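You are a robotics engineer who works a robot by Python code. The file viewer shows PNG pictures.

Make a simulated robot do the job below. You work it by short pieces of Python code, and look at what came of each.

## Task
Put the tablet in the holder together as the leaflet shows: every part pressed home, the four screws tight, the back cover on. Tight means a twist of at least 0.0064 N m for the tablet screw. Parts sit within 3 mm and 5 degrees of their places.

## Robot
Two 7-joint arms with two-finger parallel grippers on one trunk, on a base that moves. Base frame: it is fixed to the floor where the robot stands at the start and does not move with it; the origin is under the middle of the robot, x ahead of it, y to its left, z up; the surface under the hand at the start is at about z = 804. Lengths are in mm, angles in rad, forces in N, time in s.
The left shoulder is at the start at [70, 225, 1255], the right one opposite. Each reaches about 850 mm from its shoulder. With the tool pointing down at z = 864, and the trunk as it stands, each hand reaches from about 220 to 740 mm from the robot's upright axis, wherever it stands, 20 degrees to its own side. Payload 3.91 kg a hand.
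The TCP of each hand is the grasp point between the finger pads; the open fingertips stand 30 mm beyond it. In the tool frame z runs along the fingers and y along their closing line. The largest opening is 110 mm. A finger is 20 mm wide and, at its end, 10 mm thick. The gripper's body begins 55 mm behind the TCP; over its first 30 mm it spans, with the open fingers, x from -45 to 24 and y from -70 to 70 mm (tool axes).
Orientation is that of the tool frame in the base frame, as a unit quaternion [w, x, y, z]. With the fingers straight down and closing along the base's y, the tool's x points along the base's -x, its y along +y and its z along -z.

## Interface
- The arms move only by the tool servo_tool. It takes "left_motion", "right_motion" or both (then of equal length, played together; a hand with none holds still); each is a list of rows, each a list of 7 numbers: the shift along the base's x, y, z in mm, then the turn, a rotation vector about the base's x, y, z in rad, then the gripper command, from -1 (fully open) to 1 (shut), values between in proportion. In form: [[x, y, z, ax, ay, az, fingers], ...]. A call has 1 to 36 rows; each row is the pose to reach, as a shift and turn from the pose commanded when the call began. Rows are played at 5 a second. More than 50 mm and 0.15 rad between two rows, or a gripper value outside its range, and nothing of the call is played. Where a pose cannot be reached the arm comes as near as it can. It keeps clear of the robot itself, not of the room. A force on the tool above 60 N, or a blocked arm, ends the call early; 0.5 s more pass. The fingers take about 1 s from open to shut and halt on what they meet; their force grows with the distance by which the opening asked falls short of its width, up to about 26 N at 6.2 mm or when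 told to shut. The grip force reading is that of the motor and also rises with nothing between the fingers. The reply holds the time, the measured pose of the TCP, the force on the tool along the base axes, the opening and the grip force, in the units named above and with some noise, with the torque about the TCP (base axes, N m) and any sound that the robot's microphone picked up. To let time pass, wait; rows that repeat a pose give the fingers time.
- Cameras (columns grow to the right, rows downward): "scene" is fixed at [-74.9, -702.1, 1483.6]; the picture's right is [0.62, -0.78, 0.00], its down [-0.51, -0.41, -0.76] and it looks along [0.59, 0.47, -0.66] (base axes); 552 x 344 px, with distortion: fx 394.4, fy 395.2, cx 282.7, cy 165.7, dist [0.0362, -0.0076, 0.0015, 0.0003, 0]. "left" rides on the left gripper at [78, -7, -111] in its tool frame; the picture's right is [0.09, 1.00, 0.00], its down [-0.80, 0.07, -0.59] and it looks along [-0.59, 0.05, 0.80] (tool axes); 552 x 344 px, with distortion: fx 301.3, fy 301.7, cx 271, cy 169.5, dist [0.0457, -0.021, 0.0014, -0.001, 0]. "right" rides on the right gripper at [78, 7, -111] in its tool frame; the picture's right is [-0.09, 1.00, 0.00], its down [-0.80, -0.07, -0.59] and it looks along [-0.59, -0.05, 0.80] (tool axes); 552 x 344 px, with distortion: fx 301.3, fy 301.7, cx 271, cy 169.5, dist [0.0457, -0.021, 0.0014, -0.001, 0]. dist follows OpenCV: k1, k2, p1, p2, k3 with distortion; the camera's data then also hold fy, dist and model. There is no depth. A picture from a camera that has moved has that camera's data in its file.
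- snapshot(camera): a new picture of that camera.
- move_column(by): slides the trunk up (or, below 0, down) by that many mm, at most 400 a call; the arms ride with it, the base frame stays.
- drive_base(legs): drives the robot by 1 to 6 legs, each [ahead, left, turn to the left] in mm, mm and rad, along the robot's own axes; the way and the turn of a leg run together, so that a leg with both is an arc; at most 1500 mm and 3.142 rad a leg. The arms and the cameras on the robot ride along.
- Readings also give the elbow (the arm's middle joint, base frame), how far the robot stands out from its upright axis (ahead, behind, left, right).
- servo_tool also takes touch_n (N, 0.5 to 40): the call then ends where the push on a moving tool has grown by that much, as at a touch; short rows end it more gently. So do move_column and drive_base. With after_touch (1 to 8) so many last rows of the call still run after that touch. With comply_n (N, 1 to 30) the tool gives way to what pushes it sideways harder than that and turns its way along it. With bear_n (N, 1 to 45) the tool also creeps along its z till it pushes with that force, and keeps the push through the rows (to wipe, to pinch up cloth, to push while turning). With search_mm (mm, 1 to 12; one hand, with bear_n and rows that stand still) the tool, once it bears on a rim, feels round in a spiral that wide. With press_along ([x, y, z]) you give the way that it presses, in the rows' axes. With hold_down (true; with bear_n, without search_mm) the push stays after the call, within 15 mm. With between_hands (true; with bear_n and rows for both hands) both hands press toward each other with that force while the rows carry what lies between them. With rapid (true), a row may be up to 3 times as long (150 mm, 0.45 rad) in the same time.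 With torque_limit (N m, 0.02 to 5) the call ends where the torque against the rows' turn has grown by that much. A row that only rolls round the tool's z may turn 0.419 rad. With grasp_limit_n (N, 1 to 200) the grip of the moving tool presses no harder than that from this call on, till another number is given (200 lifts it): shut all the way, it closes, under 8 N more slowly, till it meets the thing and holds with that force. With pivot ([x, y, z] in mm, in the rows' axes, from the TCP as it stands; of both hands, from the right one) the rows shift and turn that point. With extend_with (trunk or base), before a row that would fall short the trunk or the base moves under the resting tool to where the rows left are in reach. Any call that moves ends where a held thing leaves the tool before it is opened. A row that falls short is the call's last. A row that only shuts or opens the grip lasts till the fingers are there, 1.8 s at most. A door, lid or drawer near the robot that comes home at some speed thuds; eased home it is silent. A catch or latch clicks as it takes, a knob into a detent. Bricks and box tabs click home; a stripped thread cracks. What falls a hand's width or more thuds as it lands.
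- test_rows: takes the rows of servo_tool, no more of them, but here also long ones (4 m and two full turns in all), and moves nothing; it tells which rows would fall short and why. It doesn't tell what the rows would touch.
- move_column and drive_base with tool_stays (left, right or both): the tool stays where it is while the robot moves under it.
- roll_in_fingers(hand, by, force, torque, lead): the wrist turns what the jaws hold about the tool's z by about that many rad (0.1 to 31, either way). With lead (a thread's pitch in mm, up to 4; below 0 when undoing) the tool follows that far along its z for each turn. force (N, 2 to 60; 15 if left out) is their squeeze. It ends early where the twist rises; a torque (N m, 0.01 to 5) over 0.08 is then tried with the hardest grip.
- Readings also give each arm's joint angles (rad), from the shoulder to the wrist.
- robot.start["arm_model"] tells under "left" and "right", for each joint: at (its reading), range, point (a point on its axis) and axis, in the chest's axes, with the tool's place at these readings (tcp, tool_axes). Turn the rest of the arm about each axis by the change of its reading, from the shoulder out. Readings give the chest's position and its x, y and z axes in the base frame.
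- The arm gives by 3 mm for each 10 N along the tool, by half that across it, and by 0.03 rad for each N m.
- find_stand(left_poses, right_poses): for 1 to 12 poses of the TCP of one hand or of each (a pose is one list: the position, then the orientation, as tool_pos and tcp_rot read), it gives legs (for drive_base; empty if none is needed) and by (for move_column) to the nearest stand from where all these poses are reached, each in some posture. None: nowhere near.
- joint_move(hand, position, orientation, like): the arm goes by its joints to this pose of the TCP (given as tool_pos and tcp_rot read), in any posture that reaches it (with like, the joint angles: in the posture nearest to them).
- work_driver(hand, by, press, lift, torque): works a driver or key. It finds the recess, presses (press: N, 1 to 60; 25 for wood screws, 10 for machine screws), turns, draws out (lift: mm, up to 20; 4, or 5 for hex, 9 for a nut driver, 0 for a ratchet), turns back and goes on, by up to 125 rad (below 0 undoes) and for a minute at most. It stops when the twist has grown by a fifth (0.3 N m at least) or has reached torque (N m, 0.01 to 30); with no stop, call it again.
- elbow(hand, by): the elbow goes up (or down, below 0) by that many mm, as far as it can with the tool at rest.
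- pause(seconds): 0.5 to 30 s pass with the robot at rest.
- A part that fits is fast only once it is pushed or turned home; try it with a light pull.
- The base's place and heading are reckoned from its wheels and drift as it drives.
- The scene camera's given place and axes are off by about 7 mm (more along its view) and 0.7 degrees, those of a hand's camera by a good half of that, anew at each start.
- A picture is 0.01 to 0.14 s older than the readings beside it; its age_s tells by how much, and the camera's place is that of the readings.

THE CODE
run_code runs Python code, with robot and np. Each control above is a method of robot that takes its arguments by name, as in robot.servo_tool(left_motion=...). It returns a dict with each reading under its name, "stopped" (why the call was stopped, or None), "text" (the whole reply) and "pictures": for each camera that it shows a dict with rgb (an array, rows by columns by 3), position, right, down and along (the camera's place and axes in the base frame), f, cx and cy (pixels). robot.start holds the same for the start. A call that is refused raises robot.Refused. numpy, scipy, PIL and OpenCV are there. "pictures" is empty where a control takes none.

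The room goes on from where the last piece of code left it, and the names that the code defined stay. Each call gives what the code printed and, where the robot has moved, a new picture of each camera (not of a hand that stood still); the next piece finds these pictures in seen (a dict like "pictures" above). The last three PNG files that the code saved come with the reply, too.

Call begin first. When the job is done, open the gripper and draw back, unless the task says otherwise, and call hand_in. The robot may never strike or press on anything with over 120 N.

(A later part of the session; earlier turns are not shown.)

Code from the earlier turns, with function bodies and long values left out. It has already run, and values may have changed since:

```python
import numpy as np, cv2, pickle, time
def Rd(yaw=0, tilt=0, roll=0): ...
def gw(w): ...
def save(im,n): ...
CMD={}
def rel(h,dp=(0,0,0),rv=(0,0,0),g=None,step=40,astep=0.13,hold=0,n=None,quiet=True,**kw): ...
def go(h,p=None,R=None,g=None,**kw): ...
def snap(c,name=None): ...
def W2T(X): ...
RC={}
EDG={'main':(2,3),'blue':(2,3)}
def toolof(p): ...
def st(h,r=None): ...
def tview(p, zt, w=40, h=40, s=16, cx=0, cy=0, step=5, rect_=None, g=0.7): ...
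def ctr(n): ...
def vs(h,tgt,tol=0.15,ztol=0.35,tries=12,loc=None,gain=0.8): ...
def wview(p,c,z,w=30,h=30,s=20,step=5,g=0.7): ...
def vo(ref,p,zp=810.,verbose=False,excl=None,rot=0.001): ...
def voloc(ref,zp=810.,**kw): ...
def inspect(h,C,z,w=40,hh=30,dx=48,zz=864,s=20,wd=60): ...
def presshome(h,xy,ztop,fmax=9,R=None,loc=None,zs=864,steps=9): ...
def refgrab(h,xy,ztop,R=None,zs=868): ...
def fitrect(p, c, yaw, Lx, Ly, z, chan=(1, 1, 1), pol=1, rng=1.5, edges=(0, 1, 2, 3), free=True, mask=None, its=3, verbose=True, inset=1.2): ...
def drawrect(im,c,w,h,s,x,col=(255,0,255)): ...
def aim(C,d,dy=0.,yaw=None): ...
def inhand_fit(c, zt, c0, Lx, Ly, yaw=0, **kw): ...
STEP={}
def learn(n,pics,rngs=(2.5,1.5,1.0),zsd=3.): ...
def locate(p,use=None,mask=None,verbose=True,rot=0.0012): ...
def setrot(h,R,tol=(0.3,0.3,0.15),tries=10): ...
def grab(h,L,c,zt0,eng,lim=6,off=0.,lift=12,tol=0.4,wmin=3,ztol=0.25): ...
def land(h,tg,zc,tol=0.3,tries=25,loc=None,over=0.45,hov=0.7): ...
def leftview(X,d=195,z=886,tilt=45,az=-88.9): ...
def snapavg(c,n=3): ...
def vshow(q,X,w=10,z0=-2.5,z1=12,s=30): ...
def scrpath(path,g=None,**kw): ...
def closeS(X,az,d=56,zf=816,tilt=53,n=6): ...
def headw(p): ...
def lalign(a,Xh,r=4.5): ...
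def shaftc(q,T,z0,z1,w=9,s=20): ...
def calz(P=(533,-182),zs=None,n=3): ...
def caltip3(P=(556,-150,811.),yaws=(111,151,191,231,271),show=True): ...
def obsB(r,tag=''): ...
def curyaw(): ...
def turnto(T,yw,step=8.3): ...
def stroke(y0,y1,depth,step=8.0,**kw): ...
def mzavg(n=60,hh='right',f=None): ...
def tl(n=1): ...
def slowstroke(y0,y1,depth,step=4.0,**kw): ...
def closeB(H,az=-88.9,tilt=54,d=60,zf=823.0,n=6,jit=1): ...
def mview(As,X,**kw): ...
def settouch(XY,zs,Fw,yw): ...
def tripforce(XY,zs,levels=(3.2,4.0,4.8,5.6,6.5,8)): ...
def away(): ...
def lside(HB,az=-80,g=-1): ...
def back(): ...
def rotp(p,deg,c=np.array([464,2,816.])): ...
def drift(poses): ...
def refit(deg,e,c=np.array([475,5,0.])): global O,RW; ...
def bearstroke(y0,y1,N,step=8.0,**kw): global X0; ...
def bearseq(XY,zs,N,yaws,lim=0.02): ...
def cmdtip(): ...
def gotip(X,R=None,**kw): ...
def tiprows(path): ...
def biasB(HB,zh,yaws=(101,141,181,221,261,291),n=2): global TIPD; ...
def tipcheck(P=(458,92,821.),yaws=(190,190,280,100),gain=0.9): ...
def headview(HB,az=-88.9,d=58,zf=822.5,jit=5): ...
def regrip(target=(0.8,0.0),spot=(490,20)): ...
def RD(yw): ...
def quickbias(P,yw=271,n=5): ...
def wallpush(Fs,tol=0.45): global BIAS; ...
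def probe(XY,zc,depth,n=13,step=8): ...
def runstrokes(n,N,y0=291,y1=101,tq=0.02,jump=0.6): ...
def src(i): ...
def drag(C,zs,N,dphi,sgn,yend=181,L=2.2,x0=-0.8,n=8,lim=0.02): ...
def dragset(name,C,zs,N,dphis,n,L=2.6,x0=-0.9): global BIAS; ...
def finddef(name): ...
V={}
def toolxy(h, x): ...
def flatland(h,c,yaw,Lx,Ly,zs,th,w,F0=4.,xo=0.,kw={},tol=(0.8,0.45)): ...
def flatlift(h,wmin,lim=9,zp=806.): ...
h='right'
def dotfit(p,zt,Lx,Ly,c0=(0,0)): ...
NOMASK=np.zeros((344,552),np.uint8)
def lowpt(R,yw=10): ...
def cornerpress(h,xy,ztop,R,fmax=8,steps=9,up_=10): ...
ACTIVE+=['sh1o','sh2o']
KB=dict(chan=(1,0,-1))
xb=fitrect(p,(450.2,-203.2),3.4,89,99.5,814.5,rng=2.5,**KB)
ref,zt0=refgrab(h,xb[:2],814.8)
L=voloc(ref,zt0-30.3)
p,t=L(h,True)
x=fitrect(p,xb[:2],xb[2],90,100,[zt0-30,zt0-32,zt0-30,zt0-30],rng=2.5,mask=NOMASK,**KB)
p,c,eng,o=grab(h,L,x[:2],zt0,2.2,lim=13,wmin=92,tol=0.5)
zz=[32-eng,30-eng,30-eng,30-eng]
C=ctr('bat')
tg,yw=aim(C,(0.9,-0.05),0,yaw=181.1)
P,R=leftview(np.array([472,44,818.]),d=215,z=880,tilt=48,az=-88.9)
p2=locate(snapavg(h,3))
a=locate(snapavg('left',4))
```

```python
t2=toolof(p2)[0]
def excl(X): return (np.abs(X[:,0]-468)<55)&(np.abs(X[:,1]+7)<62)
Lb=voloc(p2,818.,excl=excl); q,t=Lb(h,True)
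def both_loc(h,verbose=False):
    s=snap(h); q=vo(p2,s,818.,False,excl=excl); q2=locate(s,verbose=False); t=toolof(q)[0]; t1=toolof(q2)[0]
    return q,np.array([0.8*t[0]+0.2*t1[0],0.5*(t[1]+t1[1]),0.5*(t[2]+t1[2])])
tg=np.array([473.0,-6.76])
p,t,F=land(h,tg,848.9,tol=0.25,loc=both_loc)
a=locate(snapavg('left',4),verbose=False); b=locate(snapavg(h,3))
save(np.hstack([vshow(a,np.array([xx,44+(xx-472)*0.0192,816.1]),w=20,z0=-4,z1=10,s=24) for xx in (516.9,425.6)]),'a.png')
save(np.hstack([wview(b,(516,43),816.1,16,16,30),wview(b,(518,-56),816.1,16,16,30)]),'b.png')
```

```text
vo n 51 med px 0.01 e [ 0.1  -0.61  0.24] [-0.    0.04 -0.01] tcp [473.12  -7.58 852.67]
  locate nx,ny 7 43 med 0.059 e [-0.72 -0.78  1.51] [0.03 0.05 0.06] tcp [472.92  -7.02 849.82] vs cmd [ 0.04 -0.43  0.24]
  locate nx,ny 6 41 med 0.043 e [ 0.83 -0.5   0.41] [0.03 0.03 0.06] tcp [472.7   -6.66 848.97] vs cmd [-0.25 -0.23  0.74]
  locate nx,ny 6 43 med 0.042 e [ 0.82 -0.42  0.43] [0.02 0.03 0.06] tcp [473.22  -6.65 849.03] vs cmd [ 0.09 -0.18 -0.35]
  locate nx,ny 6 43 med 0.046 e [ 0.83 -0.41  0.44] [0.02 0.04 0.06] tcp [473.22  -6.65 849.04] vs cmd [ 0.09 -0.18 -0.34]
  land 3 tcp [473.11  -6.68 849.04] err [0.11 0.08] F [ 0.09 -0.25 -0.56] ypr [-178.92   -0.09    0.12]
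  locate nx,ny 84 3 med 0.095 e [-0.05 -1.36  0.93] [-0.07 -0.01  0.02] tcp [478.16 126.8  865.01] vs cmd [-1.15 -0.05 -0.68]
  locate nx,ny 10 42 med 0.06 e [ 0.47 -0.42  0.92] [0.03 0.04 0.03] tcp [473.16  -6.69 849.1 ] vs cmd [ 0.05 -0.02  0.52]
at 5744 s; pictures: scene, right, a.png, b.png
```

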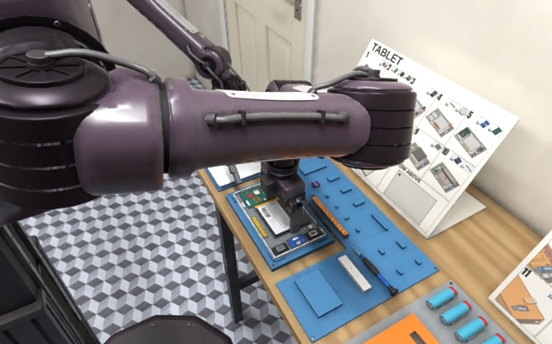

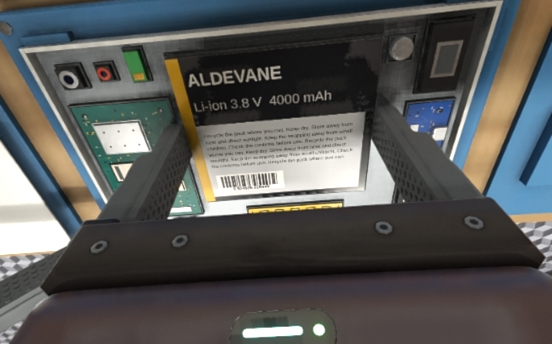

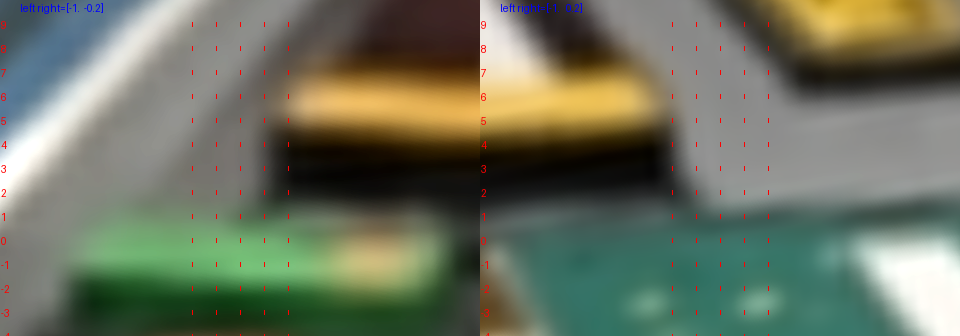

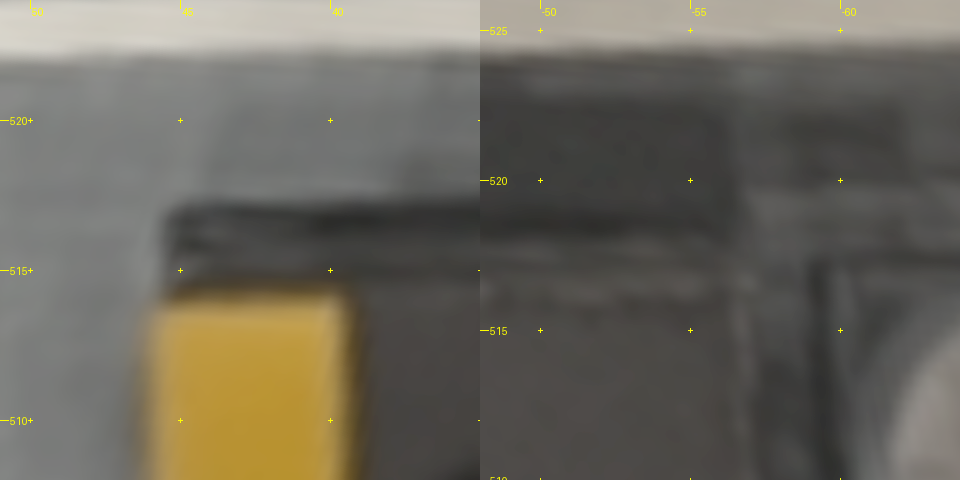

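```python
rel(h,g=gw(104),hold=4); b=locate(snapavg(h,2)); CMD[h][0]=toolof(b)[0].copy(); rel(h,(0,0,12),step=3)
a=locate(snapavg('left',4),verbose=False)
save(np.hstack([vshow(a,np.array([xx,44+(xx-472)*0.0192,816.1]),w=20,z0=-4,z1=10,s=24) for xx in (516.9,425.6)]),'a.png')
go('left',CMD['left'][0]+[0,80,60]); go('left',(500,330,980),Rd(-30))
go(h,(435,-7,905),g=-1,hold=2); b=locate(snapavg(h,3))
save(wview(b,C,818.8,130,120,8,10),'b.png')
```

```text
locate nx,ny 9 40 med 0.051 e [ 0.35 -0.3   0.6 ] [0.02 0.04 0.01] tcp [472.74  -6.66 849.69] vs cmd [-0.36  0.01  1.1 ]
  locate nx,ny 88 3 med 0.088 e [-0.07 -1.21  0.92] [-0.06 -0.02  0.01] tcp [478.15 126.95 865.01] vs cmd [-1.16  0.1  -0.68]
  locate nx,ny 67 68 med 0.072 e [-0.41 -0.55  0.76] [-0.03 -0.07 -0.02] tcp [436.29  -7.44 904.86] vs cmd [ 1.29 -0.44 -0.14]
at 5752 s; pictures: scene, right, left, a.png, b.png
```

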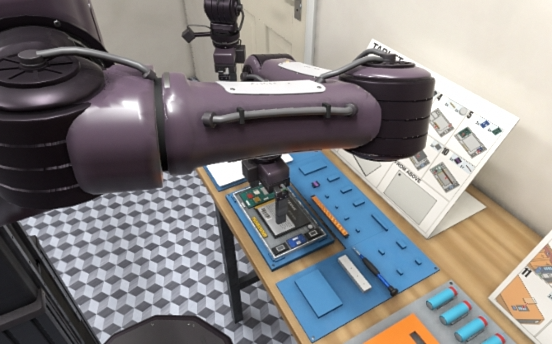

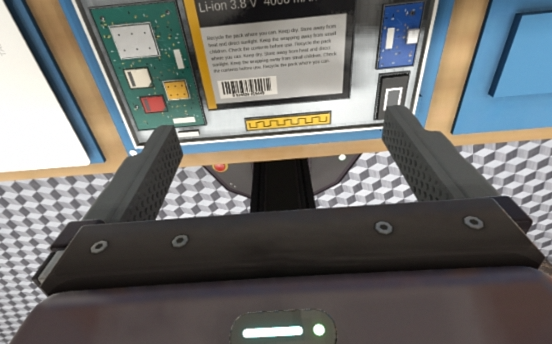

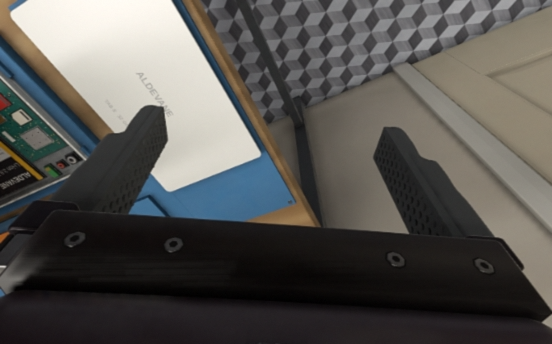

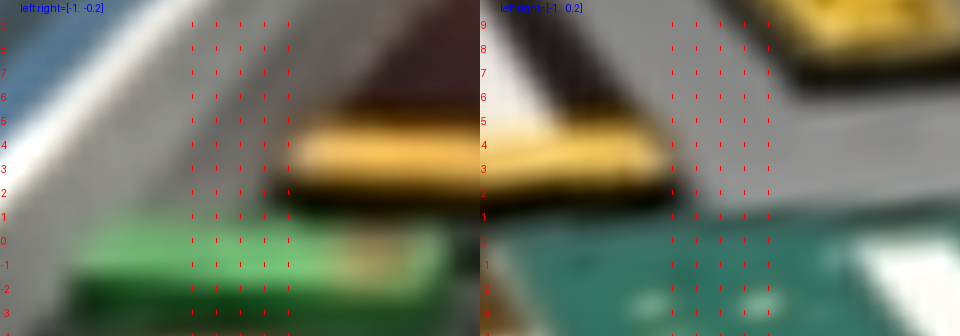

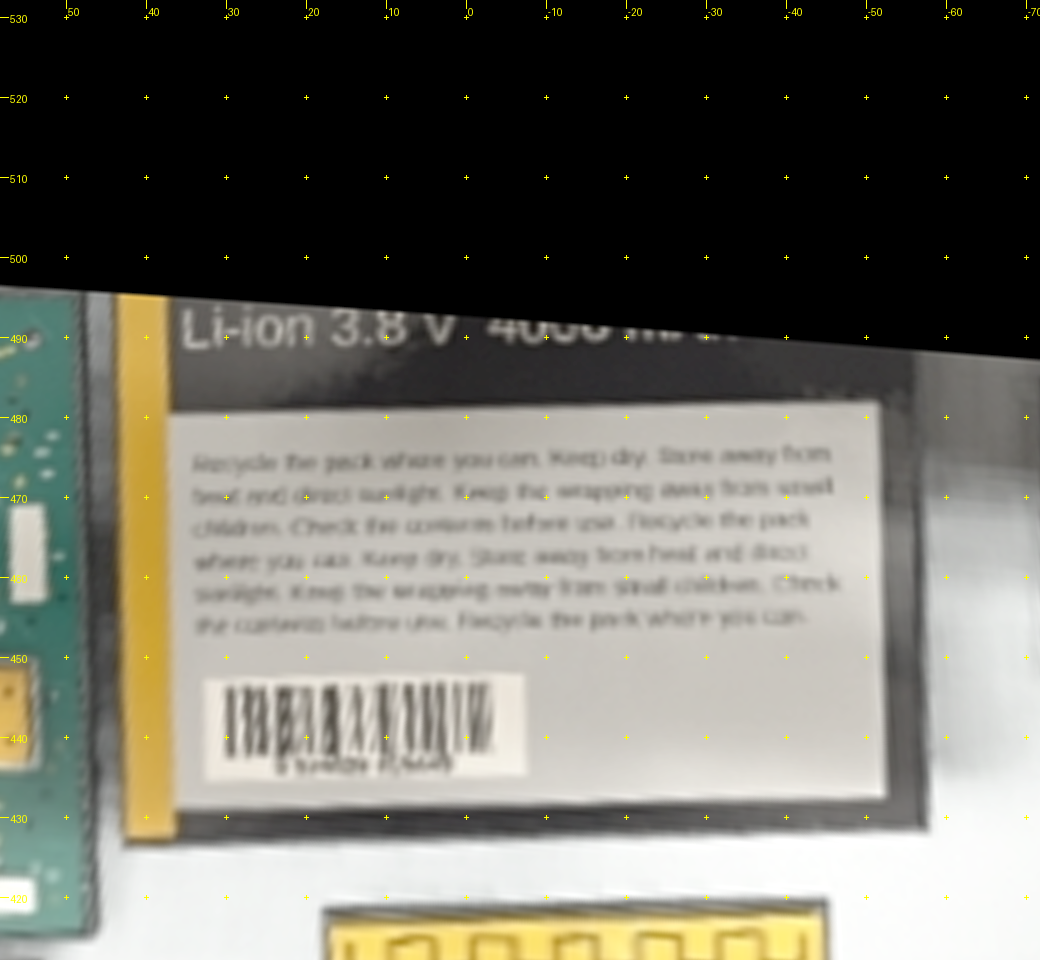

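```python
presshome(h,C[:2],819.1,steps=10)
```

```text
vs 1 tcp [472.26  -6.61 850.52] err [ 0.02  0.12 -0.38] ypr [-178.89    0.04   -0.17]
   press 0 F [-0.3  0.4  0.4] tcp [471.92  -6.87 849.51] cmd z 849.62
   >> heard: snap
   press 1 F [-0.5 -0.   1.3] tcp [472.49  -6.84 849.21] cmd z 848.72
   press 2 F [ 0.5 -1.4  2.4] tcp [472.47  -6.79 849.19] cmd z 847.82
   press 3 F [ 1.  -2.1  4.9] tcp [472.45  -6.76 849.17] cmd z 846.92
   press 4 F [ 0.4 -2.5  7.3] tcp [472.48  -6.77 849.12] cmd z 846.02
   press 5 F [ 0.3 -2.8 10.1] tcp [472.48  -6.78 849.11] cmd z 845.12
at 5762 s; pictures: scene, right
```

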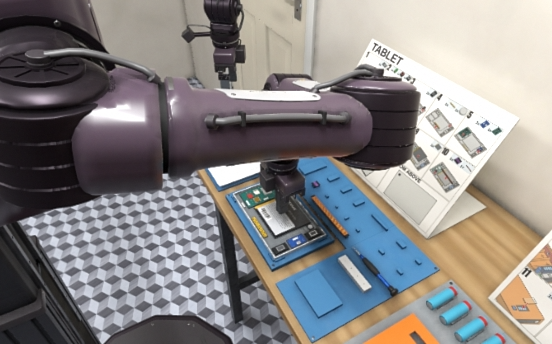

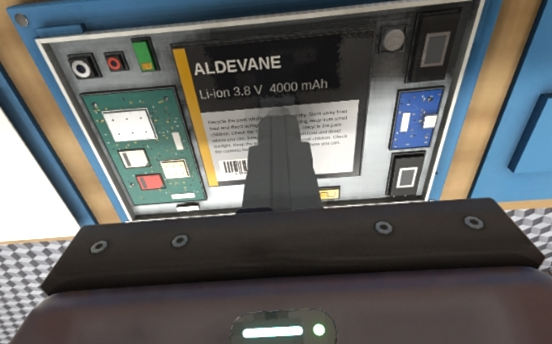

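```python
print(STEP['cdisp'],STEP.get('cfr'),STEP['anty'],STEP['wall']); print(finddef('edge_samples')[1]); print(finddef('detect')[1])
NEW=[]
go(h,(470,0,875),g=-1)
for pp,yaw in [((450,50,868),181),((420,60,866),181),((440,-40,872),181),((440,50,868),136),((430,30,868),91),((430,80,866),91),((470,-30,872),91),((450,50,868),50),((450,40,866),15),((430,60,868),226),((430,60,866),271),((430,20,866),271),((460,-40,870),271)]:
    y0=curyaw()
    if abs(yaw-y0)>170: go(h,pp,Rd((yaw+y0)/2))
    go(h,pp,Rd(yaw),hold=2); NEW.append(locate(snapavg(h,2)))
c=W2T(np.array([456.5,-8,819.2])); print(c)
save(np.hstack([wview(NEW[i],(414,62),818.6,30,30,14) for i in (1,5,8)]),'a.png')
save(np.hstack([wview(NEW[i],(414,62),818.6,30,30,14) for i in (0,9,10)]),'b.png')
```

```text
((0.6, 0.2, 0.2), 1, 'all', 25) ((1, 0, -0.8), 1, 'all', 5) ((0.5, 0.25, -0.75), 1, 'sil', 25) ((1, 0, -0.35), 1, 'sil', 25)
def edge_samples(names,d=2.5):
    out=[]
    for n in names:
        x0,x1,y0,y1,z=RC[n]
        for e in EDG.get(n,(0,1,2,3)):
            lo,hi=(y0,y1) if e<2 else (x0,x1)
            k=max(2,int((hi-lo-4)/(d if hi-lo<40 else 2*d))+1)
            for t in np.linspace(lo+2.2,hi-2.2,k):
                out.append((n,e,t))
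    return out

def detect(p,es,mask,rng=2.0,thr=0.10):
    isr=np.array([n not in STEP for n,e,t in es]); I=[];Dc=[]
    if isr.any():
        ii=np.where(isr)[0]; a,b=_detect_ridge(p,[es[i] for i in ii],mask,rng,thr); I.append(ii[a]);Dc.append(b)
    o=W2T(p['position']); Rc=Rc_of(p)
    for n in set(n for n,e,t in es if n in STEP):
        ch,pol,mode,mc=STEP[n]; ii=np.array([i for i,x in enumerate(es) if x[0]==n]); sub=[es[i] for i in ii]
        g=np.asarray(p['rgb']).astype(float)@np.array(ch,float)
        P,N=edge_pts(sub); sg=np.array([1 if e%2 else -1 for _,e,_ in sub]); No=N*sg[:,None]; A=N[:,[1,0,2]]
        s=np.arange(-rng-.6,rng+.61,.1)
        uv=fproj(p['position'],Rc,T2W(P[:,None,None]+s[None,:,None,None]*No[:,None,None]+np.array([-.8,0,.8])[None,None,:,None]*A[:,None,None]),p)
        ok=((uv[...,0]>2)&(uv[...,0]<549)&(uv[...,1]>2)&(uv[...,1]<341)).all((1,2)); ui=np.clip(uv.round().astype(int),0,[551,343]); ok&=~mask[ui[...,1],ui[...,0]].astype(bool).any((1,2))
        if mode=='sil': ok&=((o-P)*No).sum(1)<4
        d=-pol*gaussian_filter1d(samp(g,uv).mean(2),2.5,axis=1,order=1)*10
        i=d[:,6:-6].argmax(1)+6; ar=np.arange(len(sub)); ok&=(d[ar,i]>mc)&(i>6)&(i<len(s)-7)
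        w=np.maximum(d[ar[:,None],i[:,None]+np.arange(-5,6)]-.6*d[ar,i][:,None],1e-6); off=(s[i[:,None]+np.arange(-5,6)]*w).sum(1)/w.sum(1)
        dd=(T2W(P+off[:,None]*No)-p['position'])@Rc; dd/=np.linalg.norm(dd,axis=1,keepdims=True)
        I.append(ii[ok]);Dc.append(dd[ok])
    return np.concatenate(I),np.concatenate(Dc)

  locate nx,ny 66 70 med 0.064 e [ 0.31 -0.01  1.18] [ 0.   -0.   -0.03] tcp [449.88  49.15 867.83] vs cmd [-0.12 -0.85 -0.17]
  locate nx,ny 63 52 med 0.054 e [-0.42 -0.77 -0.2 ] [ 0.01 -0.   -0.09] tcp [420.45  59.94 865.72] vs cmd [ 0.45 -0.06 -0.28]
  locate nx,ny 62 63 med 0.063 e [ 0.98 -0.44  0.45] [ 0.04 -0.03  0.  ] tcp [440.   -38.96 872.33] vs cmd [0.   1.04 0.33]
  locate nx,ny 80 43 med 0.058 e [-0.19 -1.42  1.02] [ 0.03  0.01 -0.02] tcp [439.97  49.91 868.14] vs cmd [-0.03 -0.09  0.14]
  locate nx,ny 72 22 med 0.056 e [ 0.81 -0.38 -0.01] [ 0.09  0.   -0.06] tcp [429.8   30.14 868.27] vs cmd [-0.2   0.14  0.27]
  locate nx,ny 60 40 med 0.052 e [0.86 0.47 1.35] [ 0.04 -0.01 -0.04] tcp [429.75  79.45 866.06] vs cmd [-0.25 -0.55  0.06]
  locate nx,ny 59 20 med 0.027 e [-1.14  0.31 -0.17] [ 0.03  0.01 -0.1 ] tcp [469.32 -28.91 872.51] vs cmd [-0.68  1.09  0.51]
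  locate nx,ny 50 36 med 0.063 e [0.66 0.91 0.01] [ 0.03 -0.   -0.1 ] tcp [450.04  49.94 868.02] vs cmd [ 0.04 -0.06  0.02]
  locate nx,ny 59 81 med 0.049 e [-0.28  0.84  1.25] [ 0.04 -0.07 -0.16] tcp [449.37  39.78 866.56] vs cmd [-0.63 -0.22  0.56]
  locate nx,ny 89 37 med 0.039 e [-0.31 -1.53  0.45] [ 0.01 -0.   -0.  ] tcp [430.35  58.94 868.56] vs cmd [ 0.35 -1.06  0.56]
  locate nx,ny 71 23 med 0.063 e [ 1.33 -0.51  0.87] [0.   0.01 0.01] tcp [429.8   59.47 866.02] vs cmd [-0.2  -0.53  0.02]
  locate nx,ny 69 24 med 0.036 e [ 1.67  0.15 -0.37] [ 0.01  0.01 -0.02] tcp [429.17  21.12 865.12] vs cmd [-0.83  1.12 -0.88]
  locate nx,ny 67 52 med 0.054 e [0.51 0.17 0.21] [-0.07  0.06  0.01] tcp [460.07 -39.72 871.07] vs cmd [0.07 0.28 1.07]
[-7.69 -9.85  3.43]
at 5787 s; pictures: scene, right, a.png, b.png
```

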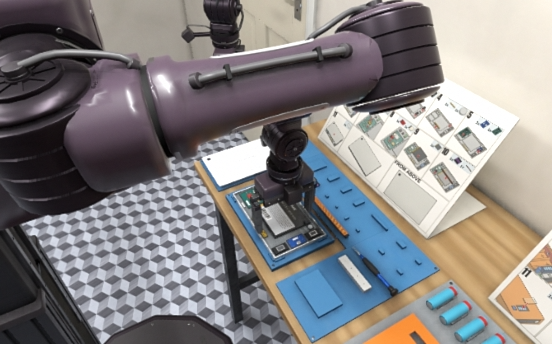

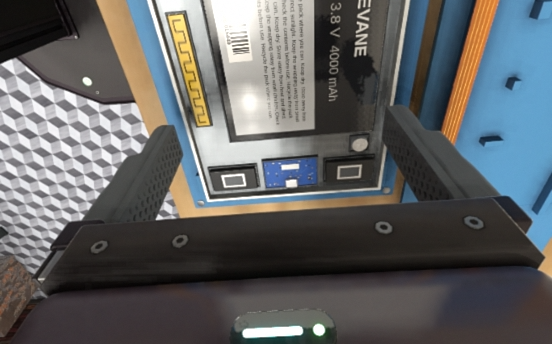

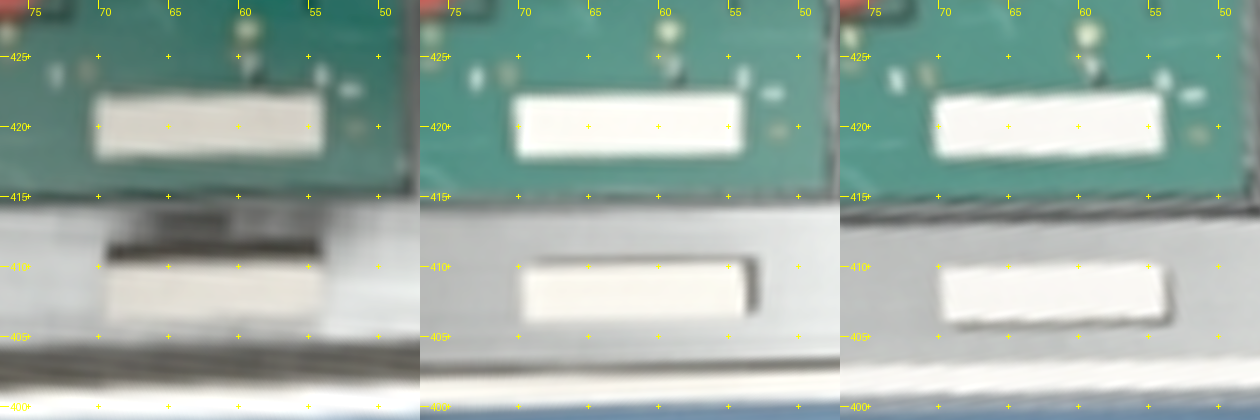

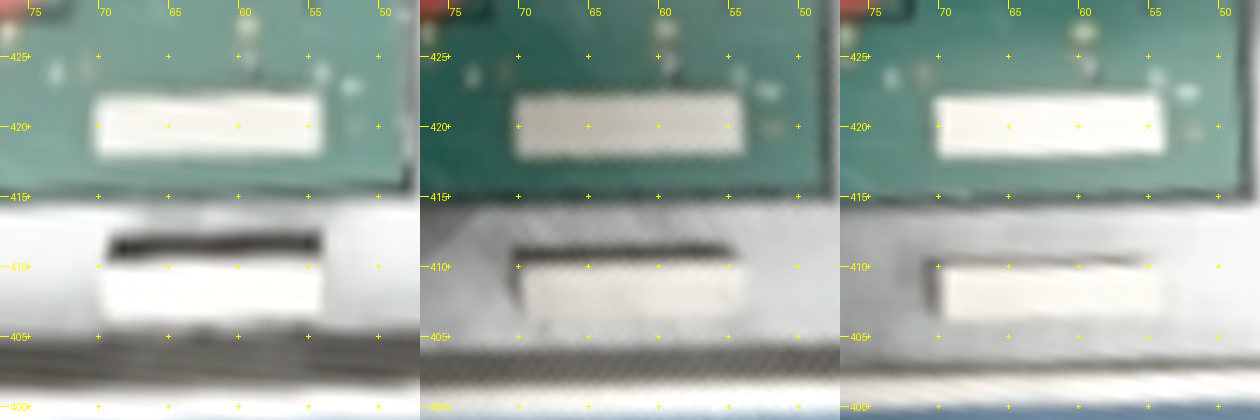

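```python
a0=W2T(np.array([431.5,-52.5,819.2])); a1=W2T(np.array([480.3,37,819.2])); print(a0,a1)
RC['batw']=np.array([a0[0]+0.7,a1[0],a0[1],a1[1],3.4]); STEP['batw']=((.33,.33,.33),1,'all',20); EDG['batw']=(0,1,2); learn('batw',NEW)
RC['baty']=np.array([-36,52,a1[1],a1[1]+6,3.4]); STEP['baty']=((.5,.25,-.75),1,'all',15); learn('baty',NEW)
ACTIVE+=['batw','baty']
go(h,(520,-40,900),Rd(181)); go(h,(560,-40,890),Rd(91.1),hold=2); V['or']=snapavg(h,3)
go(h,(600,60,868),Rd(91.1),hold=2); V['pu']=snapavg(h,3)
go(h,(620,47,868),Rd(5),hold=2); V['pu2']=snapavg(h,3)
save(wview(V['or'],(569,-52),813,160,40,8,10),'a.png')
save(np.hstack([wview(V[k],(600,47),813,36,36,16) for k in ('pu','pu2')]),'b.png')
```

```text
[-33.54 -53.87   3.43] [16.97 34.68  3.43]
batw [-32.39  17.07 -53.83  34.68   3.28] size 49.46460022699026 88.51532362158306 n [162 140  59   0] med 0.06
baty [-35.72  52.05  35.03  41.06   3.26] size 87.77315536559536 6.031996146147314 n [ 22  14 179 164] med 0.098
at 5798 s; pictures: scene, right, a.png, b.png
```

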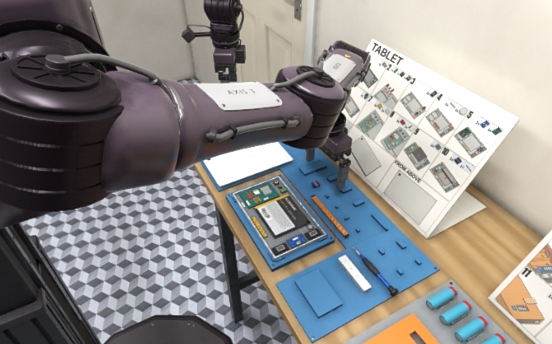

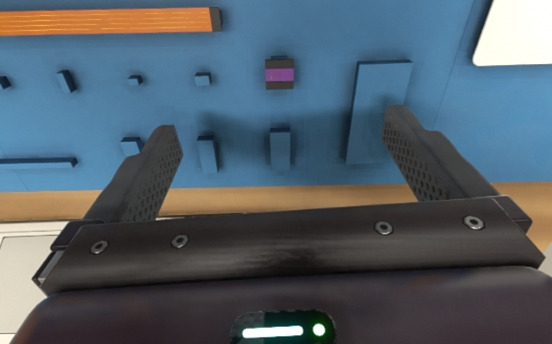

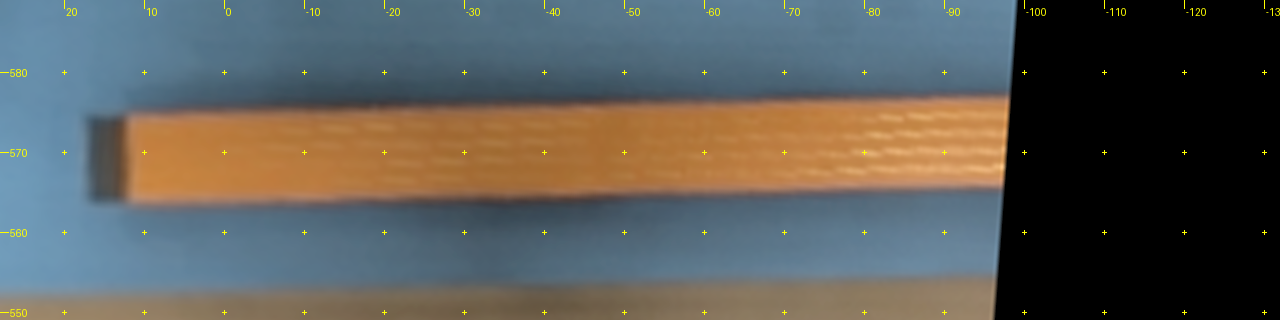

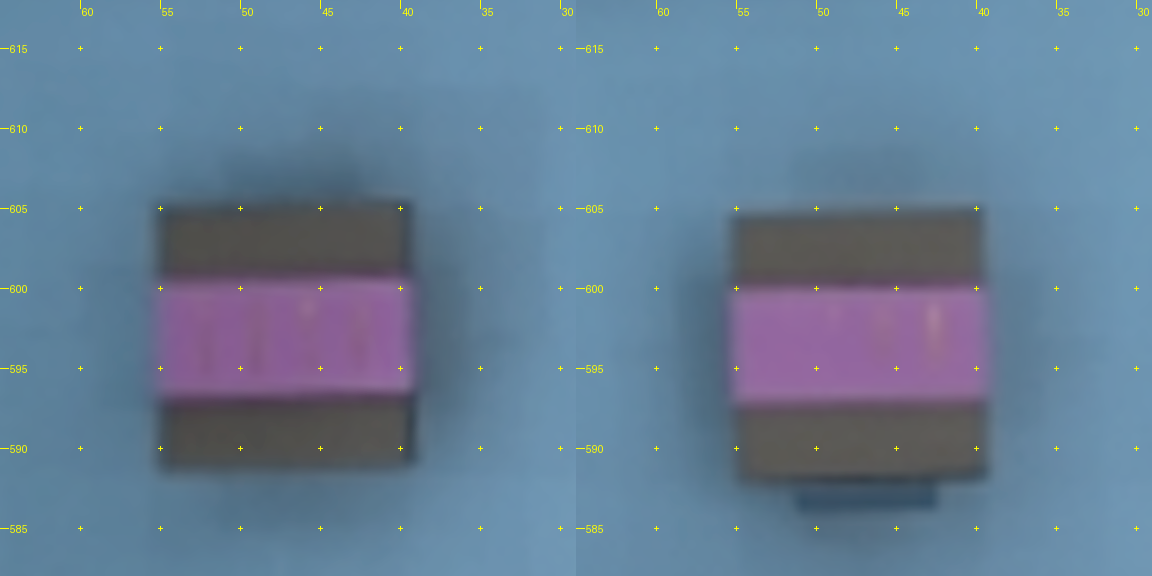

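```python
go(h,(600,47,880),Rd(90)); go(h,(596.8,47.2,875),Rd(181.5),g=1,grasp_limit_n=15,hold=3); setrot(h,Rd(181.5),tries=6)
ref,zt0=refgrab(h,(596.8,47.2),813.0)
rel(h,(2.5,0,5),step=2); rel(h,g=gw(23),hold=4)
L=voloc(ref,809.); p,t=L(h,True); CMD[h][0]=t.copy()
KP=dict(chan=(1,-1.6,0.6),mask=NOMASK)
xp=fitrect(p,(596.8,47.2),1.5,7.3,16,zt0-30,rng=2.5,inset=0.8,**KP)
KD=dict(chan=(0,-.4,-.6),mask=NOMASK)
x=fitrect(p,xp[:2],1.5,16.3,16,zt0-30.3,rng=1.5,**KD)
save(drawrect(drawrect(wview(p,x[:2],zt0-30,36,36,18),x[:2],36,36,18,x),x[:2],36,36,18,xp,(0,255,0)),'a.png')
```

```text
rot err [ 0.23  0.13 -0.02] tries 0
  settle 6 F [ 0.4 -0.7  2.6] read [595.99  46.8  842.2 ]
ref [595.64  46.85 841.82] cmd [596.8  47.2 841.3]
  vo n 19 med px 0.09 e [-0.93 -0.37  0.02] [ 0.    0.01 -0.07] tcp [598.1   47.22 845.57]
  rect [596.06  48.2    1.15   7.12  15.81] n [11 11  4  4] med 0.044
  rect [596.01  48.     0.09  17.47  16.39] n [11 10 12  9] med 0.102
at 5817 s; pictures: scene, right, a.png
```

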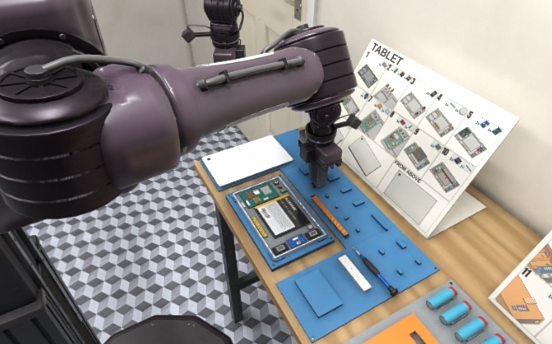

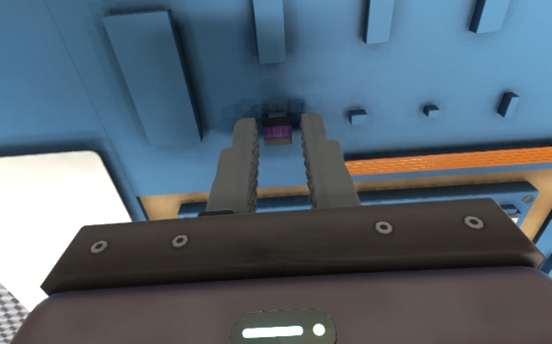

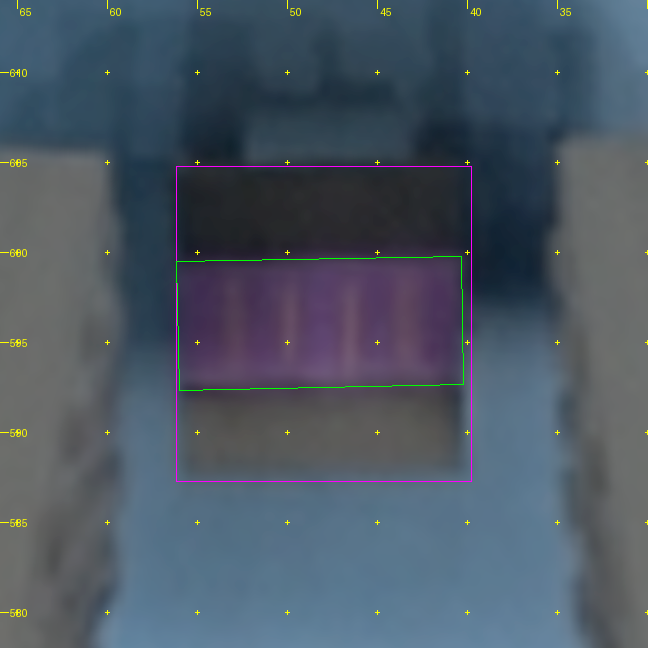

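```python
p,c,eng,o=grab(h,L,(596.0,48.2),zt0,1.5,lim=6,off=2.5,wmin=13,tol=0.4)
x1=inhand_fit(c,30-eng,(o,0),7.2,16,inset=.8,**KP)
ACTIVE.remove('cdisp')
C=np.array([414.1,61.95,818.6]); tg,yw=aim(C,(x1[0]+0.05,-0.03),0,yaw=181.1); print(tg,yw)
go(h,(598,48,870),step=10); go(h,(tg[0],tg[1],868),Rd(yw),step=20,astep=0.08); setrot(h,Rd(yw)); p2=vs(h,(tg[0],tg[1],854),0.5,0.6); st(h)
p2=locate(snapavg(h,3)); x2=inhand_fit(p2,30-eng,(o,0),7.2,16,inset=.8,**KP)
save(np.hstack([tview(p2,30-eng,30,30,18,step=2),wview(p2,C,818.6,30,30,18)]),'a.png')
```

```text
vs 1 tcp [598.5   48.5  840.12] err [-0.    0.24 -0.2 ] ypr [-178.54   -0.15    0.27]
right t 5819.6 p [599.   48.2 841.8] ypr [-178.5   -0.     0.2] F [-0.6  0.1 -0.3] M [-0.01 -0.03 -0.01] w 15.8 gf 5.2 q5,7 -1.016 -0.391
  vo n 18 med px 0.12 e [-0.87 -1.06 -0.93] [-0.01  0.   -0.07] tcp [598.24  48.42 840.51]
engagement 1.3032271542716671 offset ahead 2.2451287720940494
  rect [ 2.75 -0.02  0.84  7.13 15.41] n [11 11  4  4] med 0.069
[416.9   61.97] 181.1
  rot err [0.21 0.28 0.13] tries 0
  vs 3 tcp [416.65  62.   854.12] err [-0.26  0.03  0.12] ypr [-179.01   -0.14    0.11]
right t 5825.7 p [414.7  62.5 853.7] ypr [-179.1   -0.2    0.2] F [-0.6  0.8  0.6] M [ 0.01 -0.01  0.03] w 15.8 gf 4.2 q5,7 -1.11 0.08
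  locate nx,ny 74 66 med 0.061 e [ 0.16 -1.86  1.05] [0.04 0.01 0.04] tcp [416.65  61.99 854.12] vs cmd [-0.   -0.01  0.  ]
  rect [ 2.77  0.12  0.79  7.11 15.5 ] n [11 11  4  4] med 0.092
at 5826 s; pictures: scene, right, a.png
```

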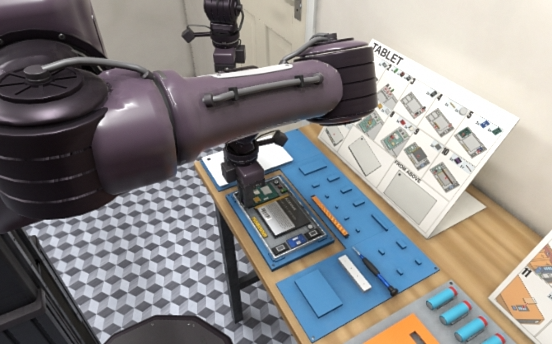

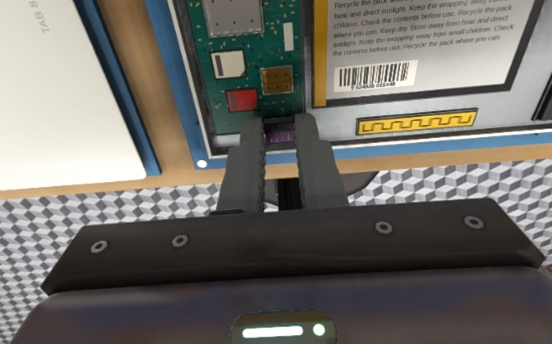

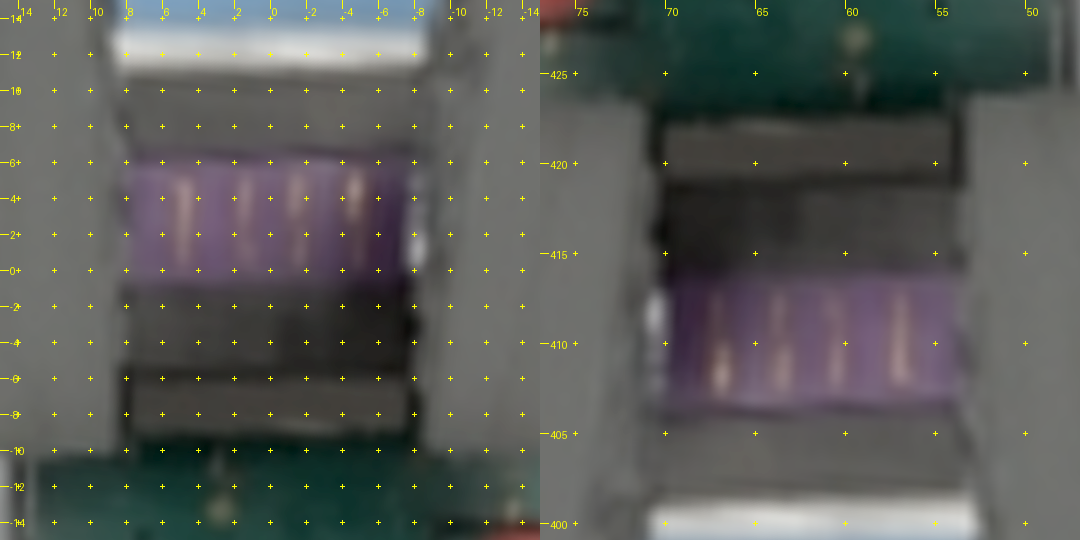

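```python
tg,yw=aim(C,(2.7,0.0),0,yaw=181.1)
p,t,F=land(h,tg,848.7,tol=0.22)
a=locate(snapavg(h,3))
if np.abs(t[:2]-tg).max()<0.3:
    rel(h,g=gw(19),hold=4); b=locate(snapavg(h,3)); CMD[h][0]=toolof(b)[0].copy(); rel(h,(0,0,10),step=3)
    im=inspect(h,C,819.7,26,26,dx=25,s=16,wd=70)
    save(np.hstack([wview(a,C,819.7,26,26,16),wview(b,C,819.7,26,26,16),im]),'a.png')
```

```text
>> heard: snap
  land 4 tcp [416.91  62.02 848.91] err [0.11 0.02] F [-0.34  0.26 -1.18] ypr [-179.04   -0.14    0.13]
  locate nx,ny 73 64 med 0.052 e [-0.02 -1.13  0.39] [ 0.02  0.03 -0.05] tcp [416.92  61.99 848.92] vs cmd [ 0.01 -0.03  0.46]
  locate nx,ny 72 65 med 0.056 e [ 0.6  -1.47  0.75] [0.08 0.02 0.07] tcp [416.49  61.79 849.57] vs cmd [-0.42 -0.23  1.11]
  locate nx,ny 73 31 med 0.041 e [ 0.62 -0.99 -0.45] [-0.02 -0.01 -0.07] tcp [389.93  61.55 863.77] vs cmd [ 0.82  0.08 -0.23]
at 5833 s; pictures: scene, right, a.png
```

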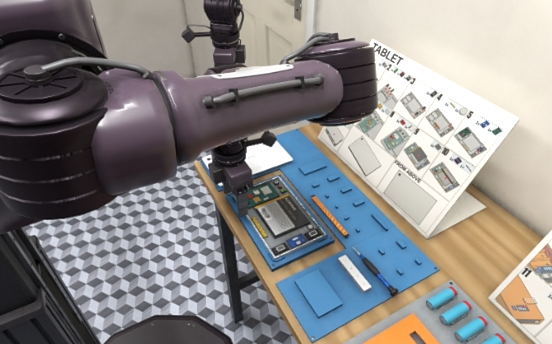

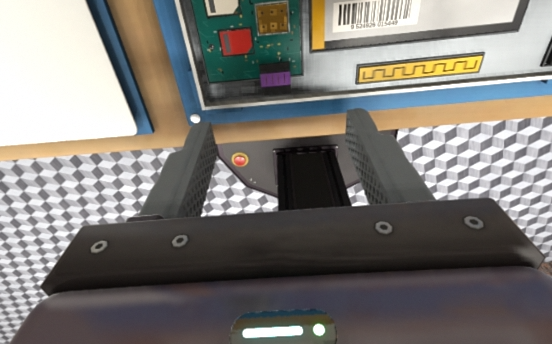

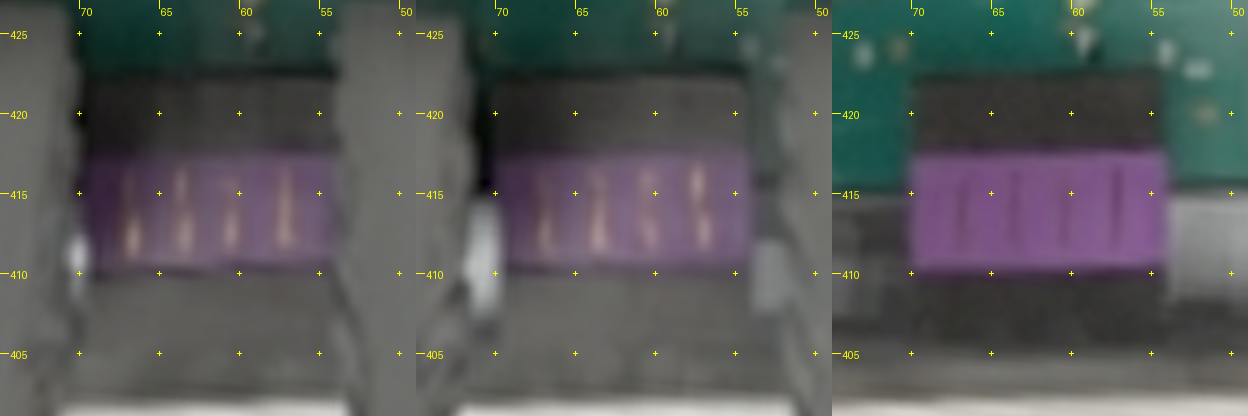

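```python
presshome(h,(415.8,61.9),819.9,steps=8)
```

```text
vs 3 tcp [415.83  61.52 852.09] err [ 0.03 -0.38  0.39] ypr [-178.95   -0.19    0.13]
   press 0 F [-0.  -0.4  0.3] tcp [416.03  62.19 850.89] cmd z 851.19
   press 1 F [0.5 0.  0.6] tcp [416.49  62.17 850.38] cmd z 850.29
   press 2 F [ 0.7 -1.5  2. ] tcp [416.44  62.26 850.38] cmd z 849.39
   press 3 F [ 1.  -2.3  4.6] tcp [416.41  62.3  850.32] cmd z 848.49
   press 4 F [ 1.  -2.5  8. ] tcp [416.46  62.33 850.3 ] cmd z 847.59
   press 5 F [-0.4 -2.7 10.2] tcp [416.51  62.31 850.25] cmd z 846.69
at 5843 s; pictures: scene, right
```

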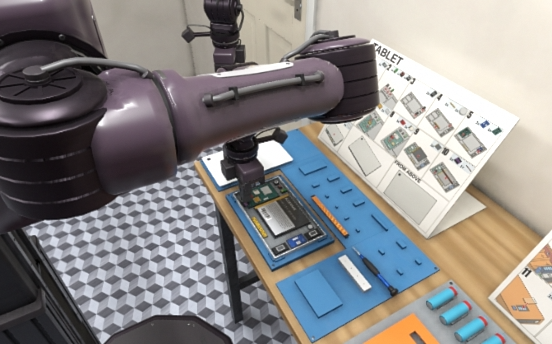

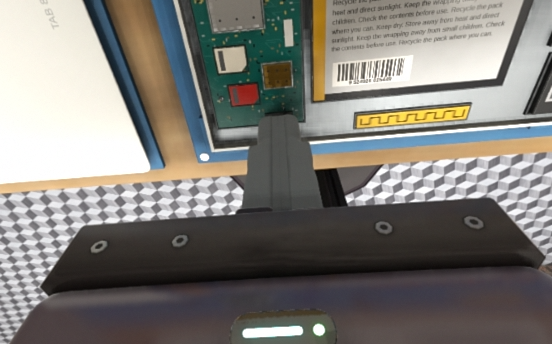

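```python
go(h,(430,40,890)); go(h,(571,-71,880),Rd(91.3),g=1,grasp_limit_n=15,hold=3,step=30); setrot(h,Rd(91.3),tries=6)
ref,zt0=refgrab(h,(571.0,-71),813.0)
rel(h,(0,0,5),step=2); rel(h,g=gw(20),hold=4)
L=voloc(ref,809.); p,t=L(h,True); CMD[h][0]=t.copy()
KO=dict(chan=(1,0,-1))
x=fitrect(p,(571,-52),1.3,12,129.5,zt0-30,rng=2.5,**KO)
save(drawrect(wview(p,(571,-65),zt0-30,130,36,10,10),(571,-65),130,36,10,x),'a.png')
```

```text
rot err [ 0.18 -0.17 -0.15] tries 0
  settle 5 F [0.  0.7 2. ] read [570.9  -69.82 841.6 ]
ref [571.61 -69.45 842.21] cmd [571.  -71.  841.9]
  vo n 73 med px 0.09 e [-0.48  1.43  0.49] [0.   0.11 0.06] tcp [572.01 -69.39 846.42]
  rect [569.49 -52.21   1.2   11.07 129.5 ] n [15 20  7  0] med 0.038
at 5857 s; pictures: scene, right, a.png
```

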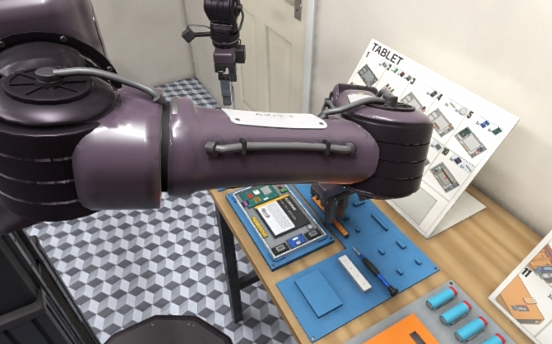

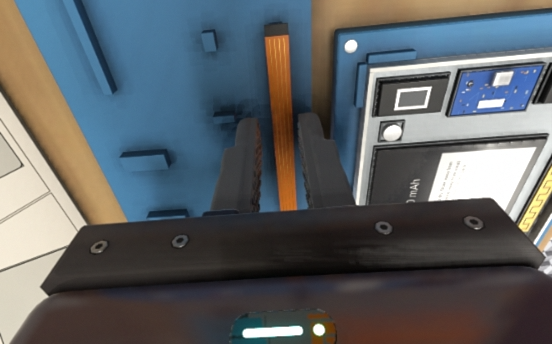

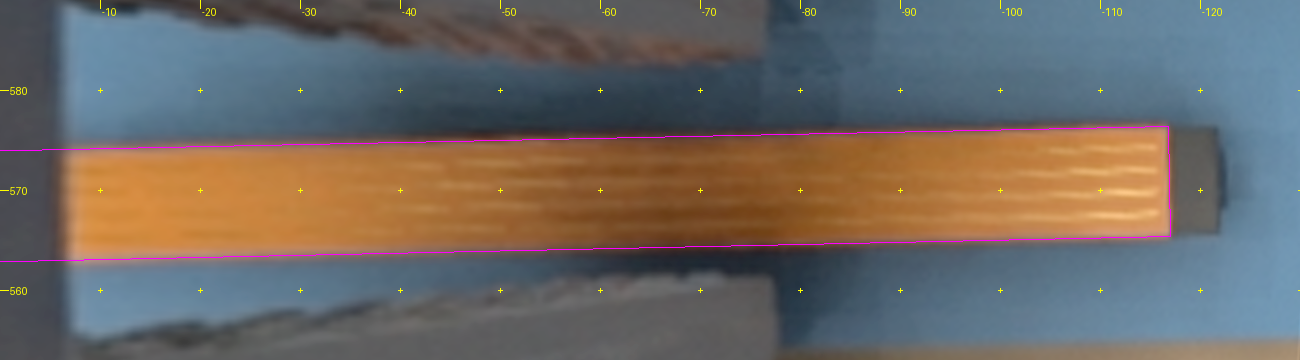

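```python
p,c,eng,o=grab(h,L,(569.86,-70.0),zt0,1.4,lim=6,wmin=8.5,tol=0.35)
def orfit(q):
    return inhand_fit(q,30-eng,(17.8+o,0),129.5,11,edges=(0,2,3),**KO)
x0=orfit(p); x1=orfit(c)
save(np.vstack([np.rot90(tview(q,30-eng,24,120,10,step=10),1) for q in (p,c)]),'a.png')
```

```text
vs 6 tcp [569.69 -70.2  840.91] err [-0.17 -0.2   0.1 ] ypr [91.61 -0.22  0.2 ]
right t 5862.0 p [569.6 -70.3 841.4] ypr [91.6  0.   0.3] F [0.2 0.6 0.6] M [-0.05 -0.01  0.04] w 10.1 gf 11.2 q5,7 -1.168 1.004
  vo n 75 med px 0.09 e [ 0.02  0.75 -0.33] [-0.01 -0.01  0.1 ] tcp [569.97 -69.55 841.08]
engagement 1.1252602862193726 offset ahead -0.44939227892248984
  rect [ 17.32   0.03   0.3  129.5   11.02] n [7 0 9 7] med 0.012
  rect [ 17.31   0.04   0.33 129.5   11.11] n [7 0 9 7] med 0.03
at 5863 s; pictures: scene, right, a.png
```

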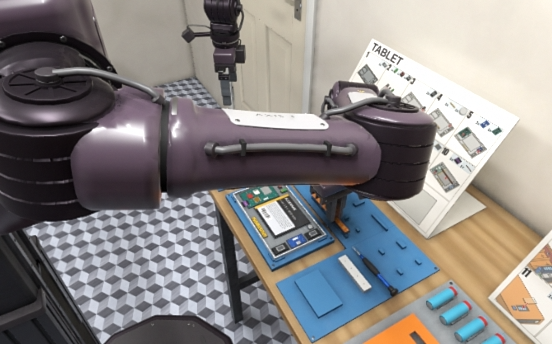

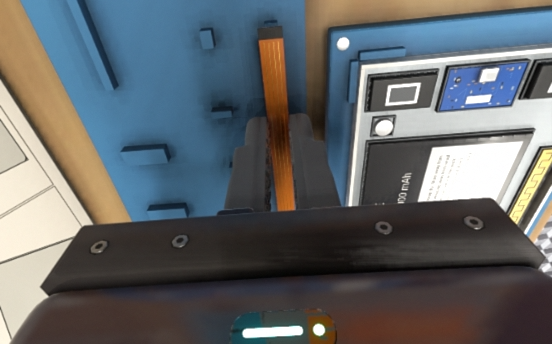

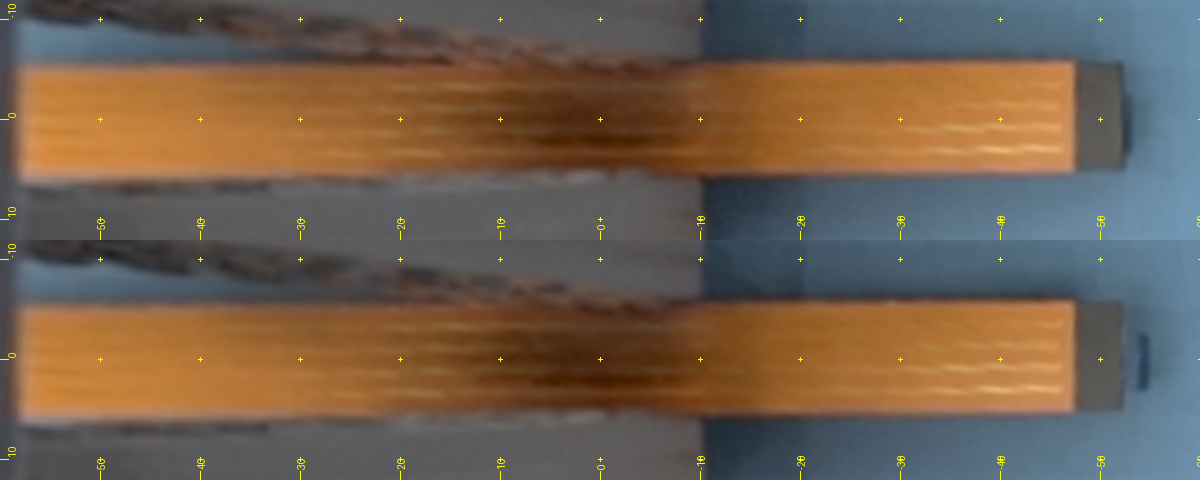

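```python
C=(ctr('cflex')+ctr('cblue'))/2; print(C)
for n in ('cflex','cblue'): ACTIVE.remove(n)
tg,yw=aim(C,(17.3,0.04),0.3,yaw=91.11); print(tg,yw)
go(h,(570,-70,870),step=10); go(h,(tg[0],tg[1],868),Rd(yw),step=20,astep=0.08); setrot(h,Rd(yw),tol=(.2,.25,.1),tries=15); p2=vs(h,(tg[0],tg[1],853),0.5,0.6); st(h)
p2=locate(snapavg(h,3)); x2=orfit(p2)
save(np.hstack([wview(p2,ctr('cblue'),818.6,30,30,18),wview(p2,ctr('cblue'),toolof(p2)[0][2]-30+eng,30,30,18)]),'a.png')
```

```text
[464.31 -12.38 818.56]
[464.59 -29.68] 90.81
  rot err [-0.06  0.04 -0.04] tries 5
  vs 2 tcp [464.69 -29.74 853.18] err [ 0.1  -0.06  0.18] ypr [90.84 -0.02  0.  ]
right t 5869.4 p [464.  -29.4 852.3] ypr [90.9 -0.1 -0.1] F [ 0.5 -0.2  0.7] M [-0.01  0.02  0.  ] w 10.1 gf 11.2 q5,7 -1.229 1.344
  locate nx,ny 75 21 med 0.039 e [-1.27  0.73  0.91] [ 0.04  0.04 -0.11] tcp [464.68 -29.73 853.23] vs cmd [-0.01  0.    0.06]
  rect [ 17.31   0.04   0.33 129.5   10.95] n [7 0 9 7] med 0.039
at 5869 s; pictures: scene, right, a.png
```

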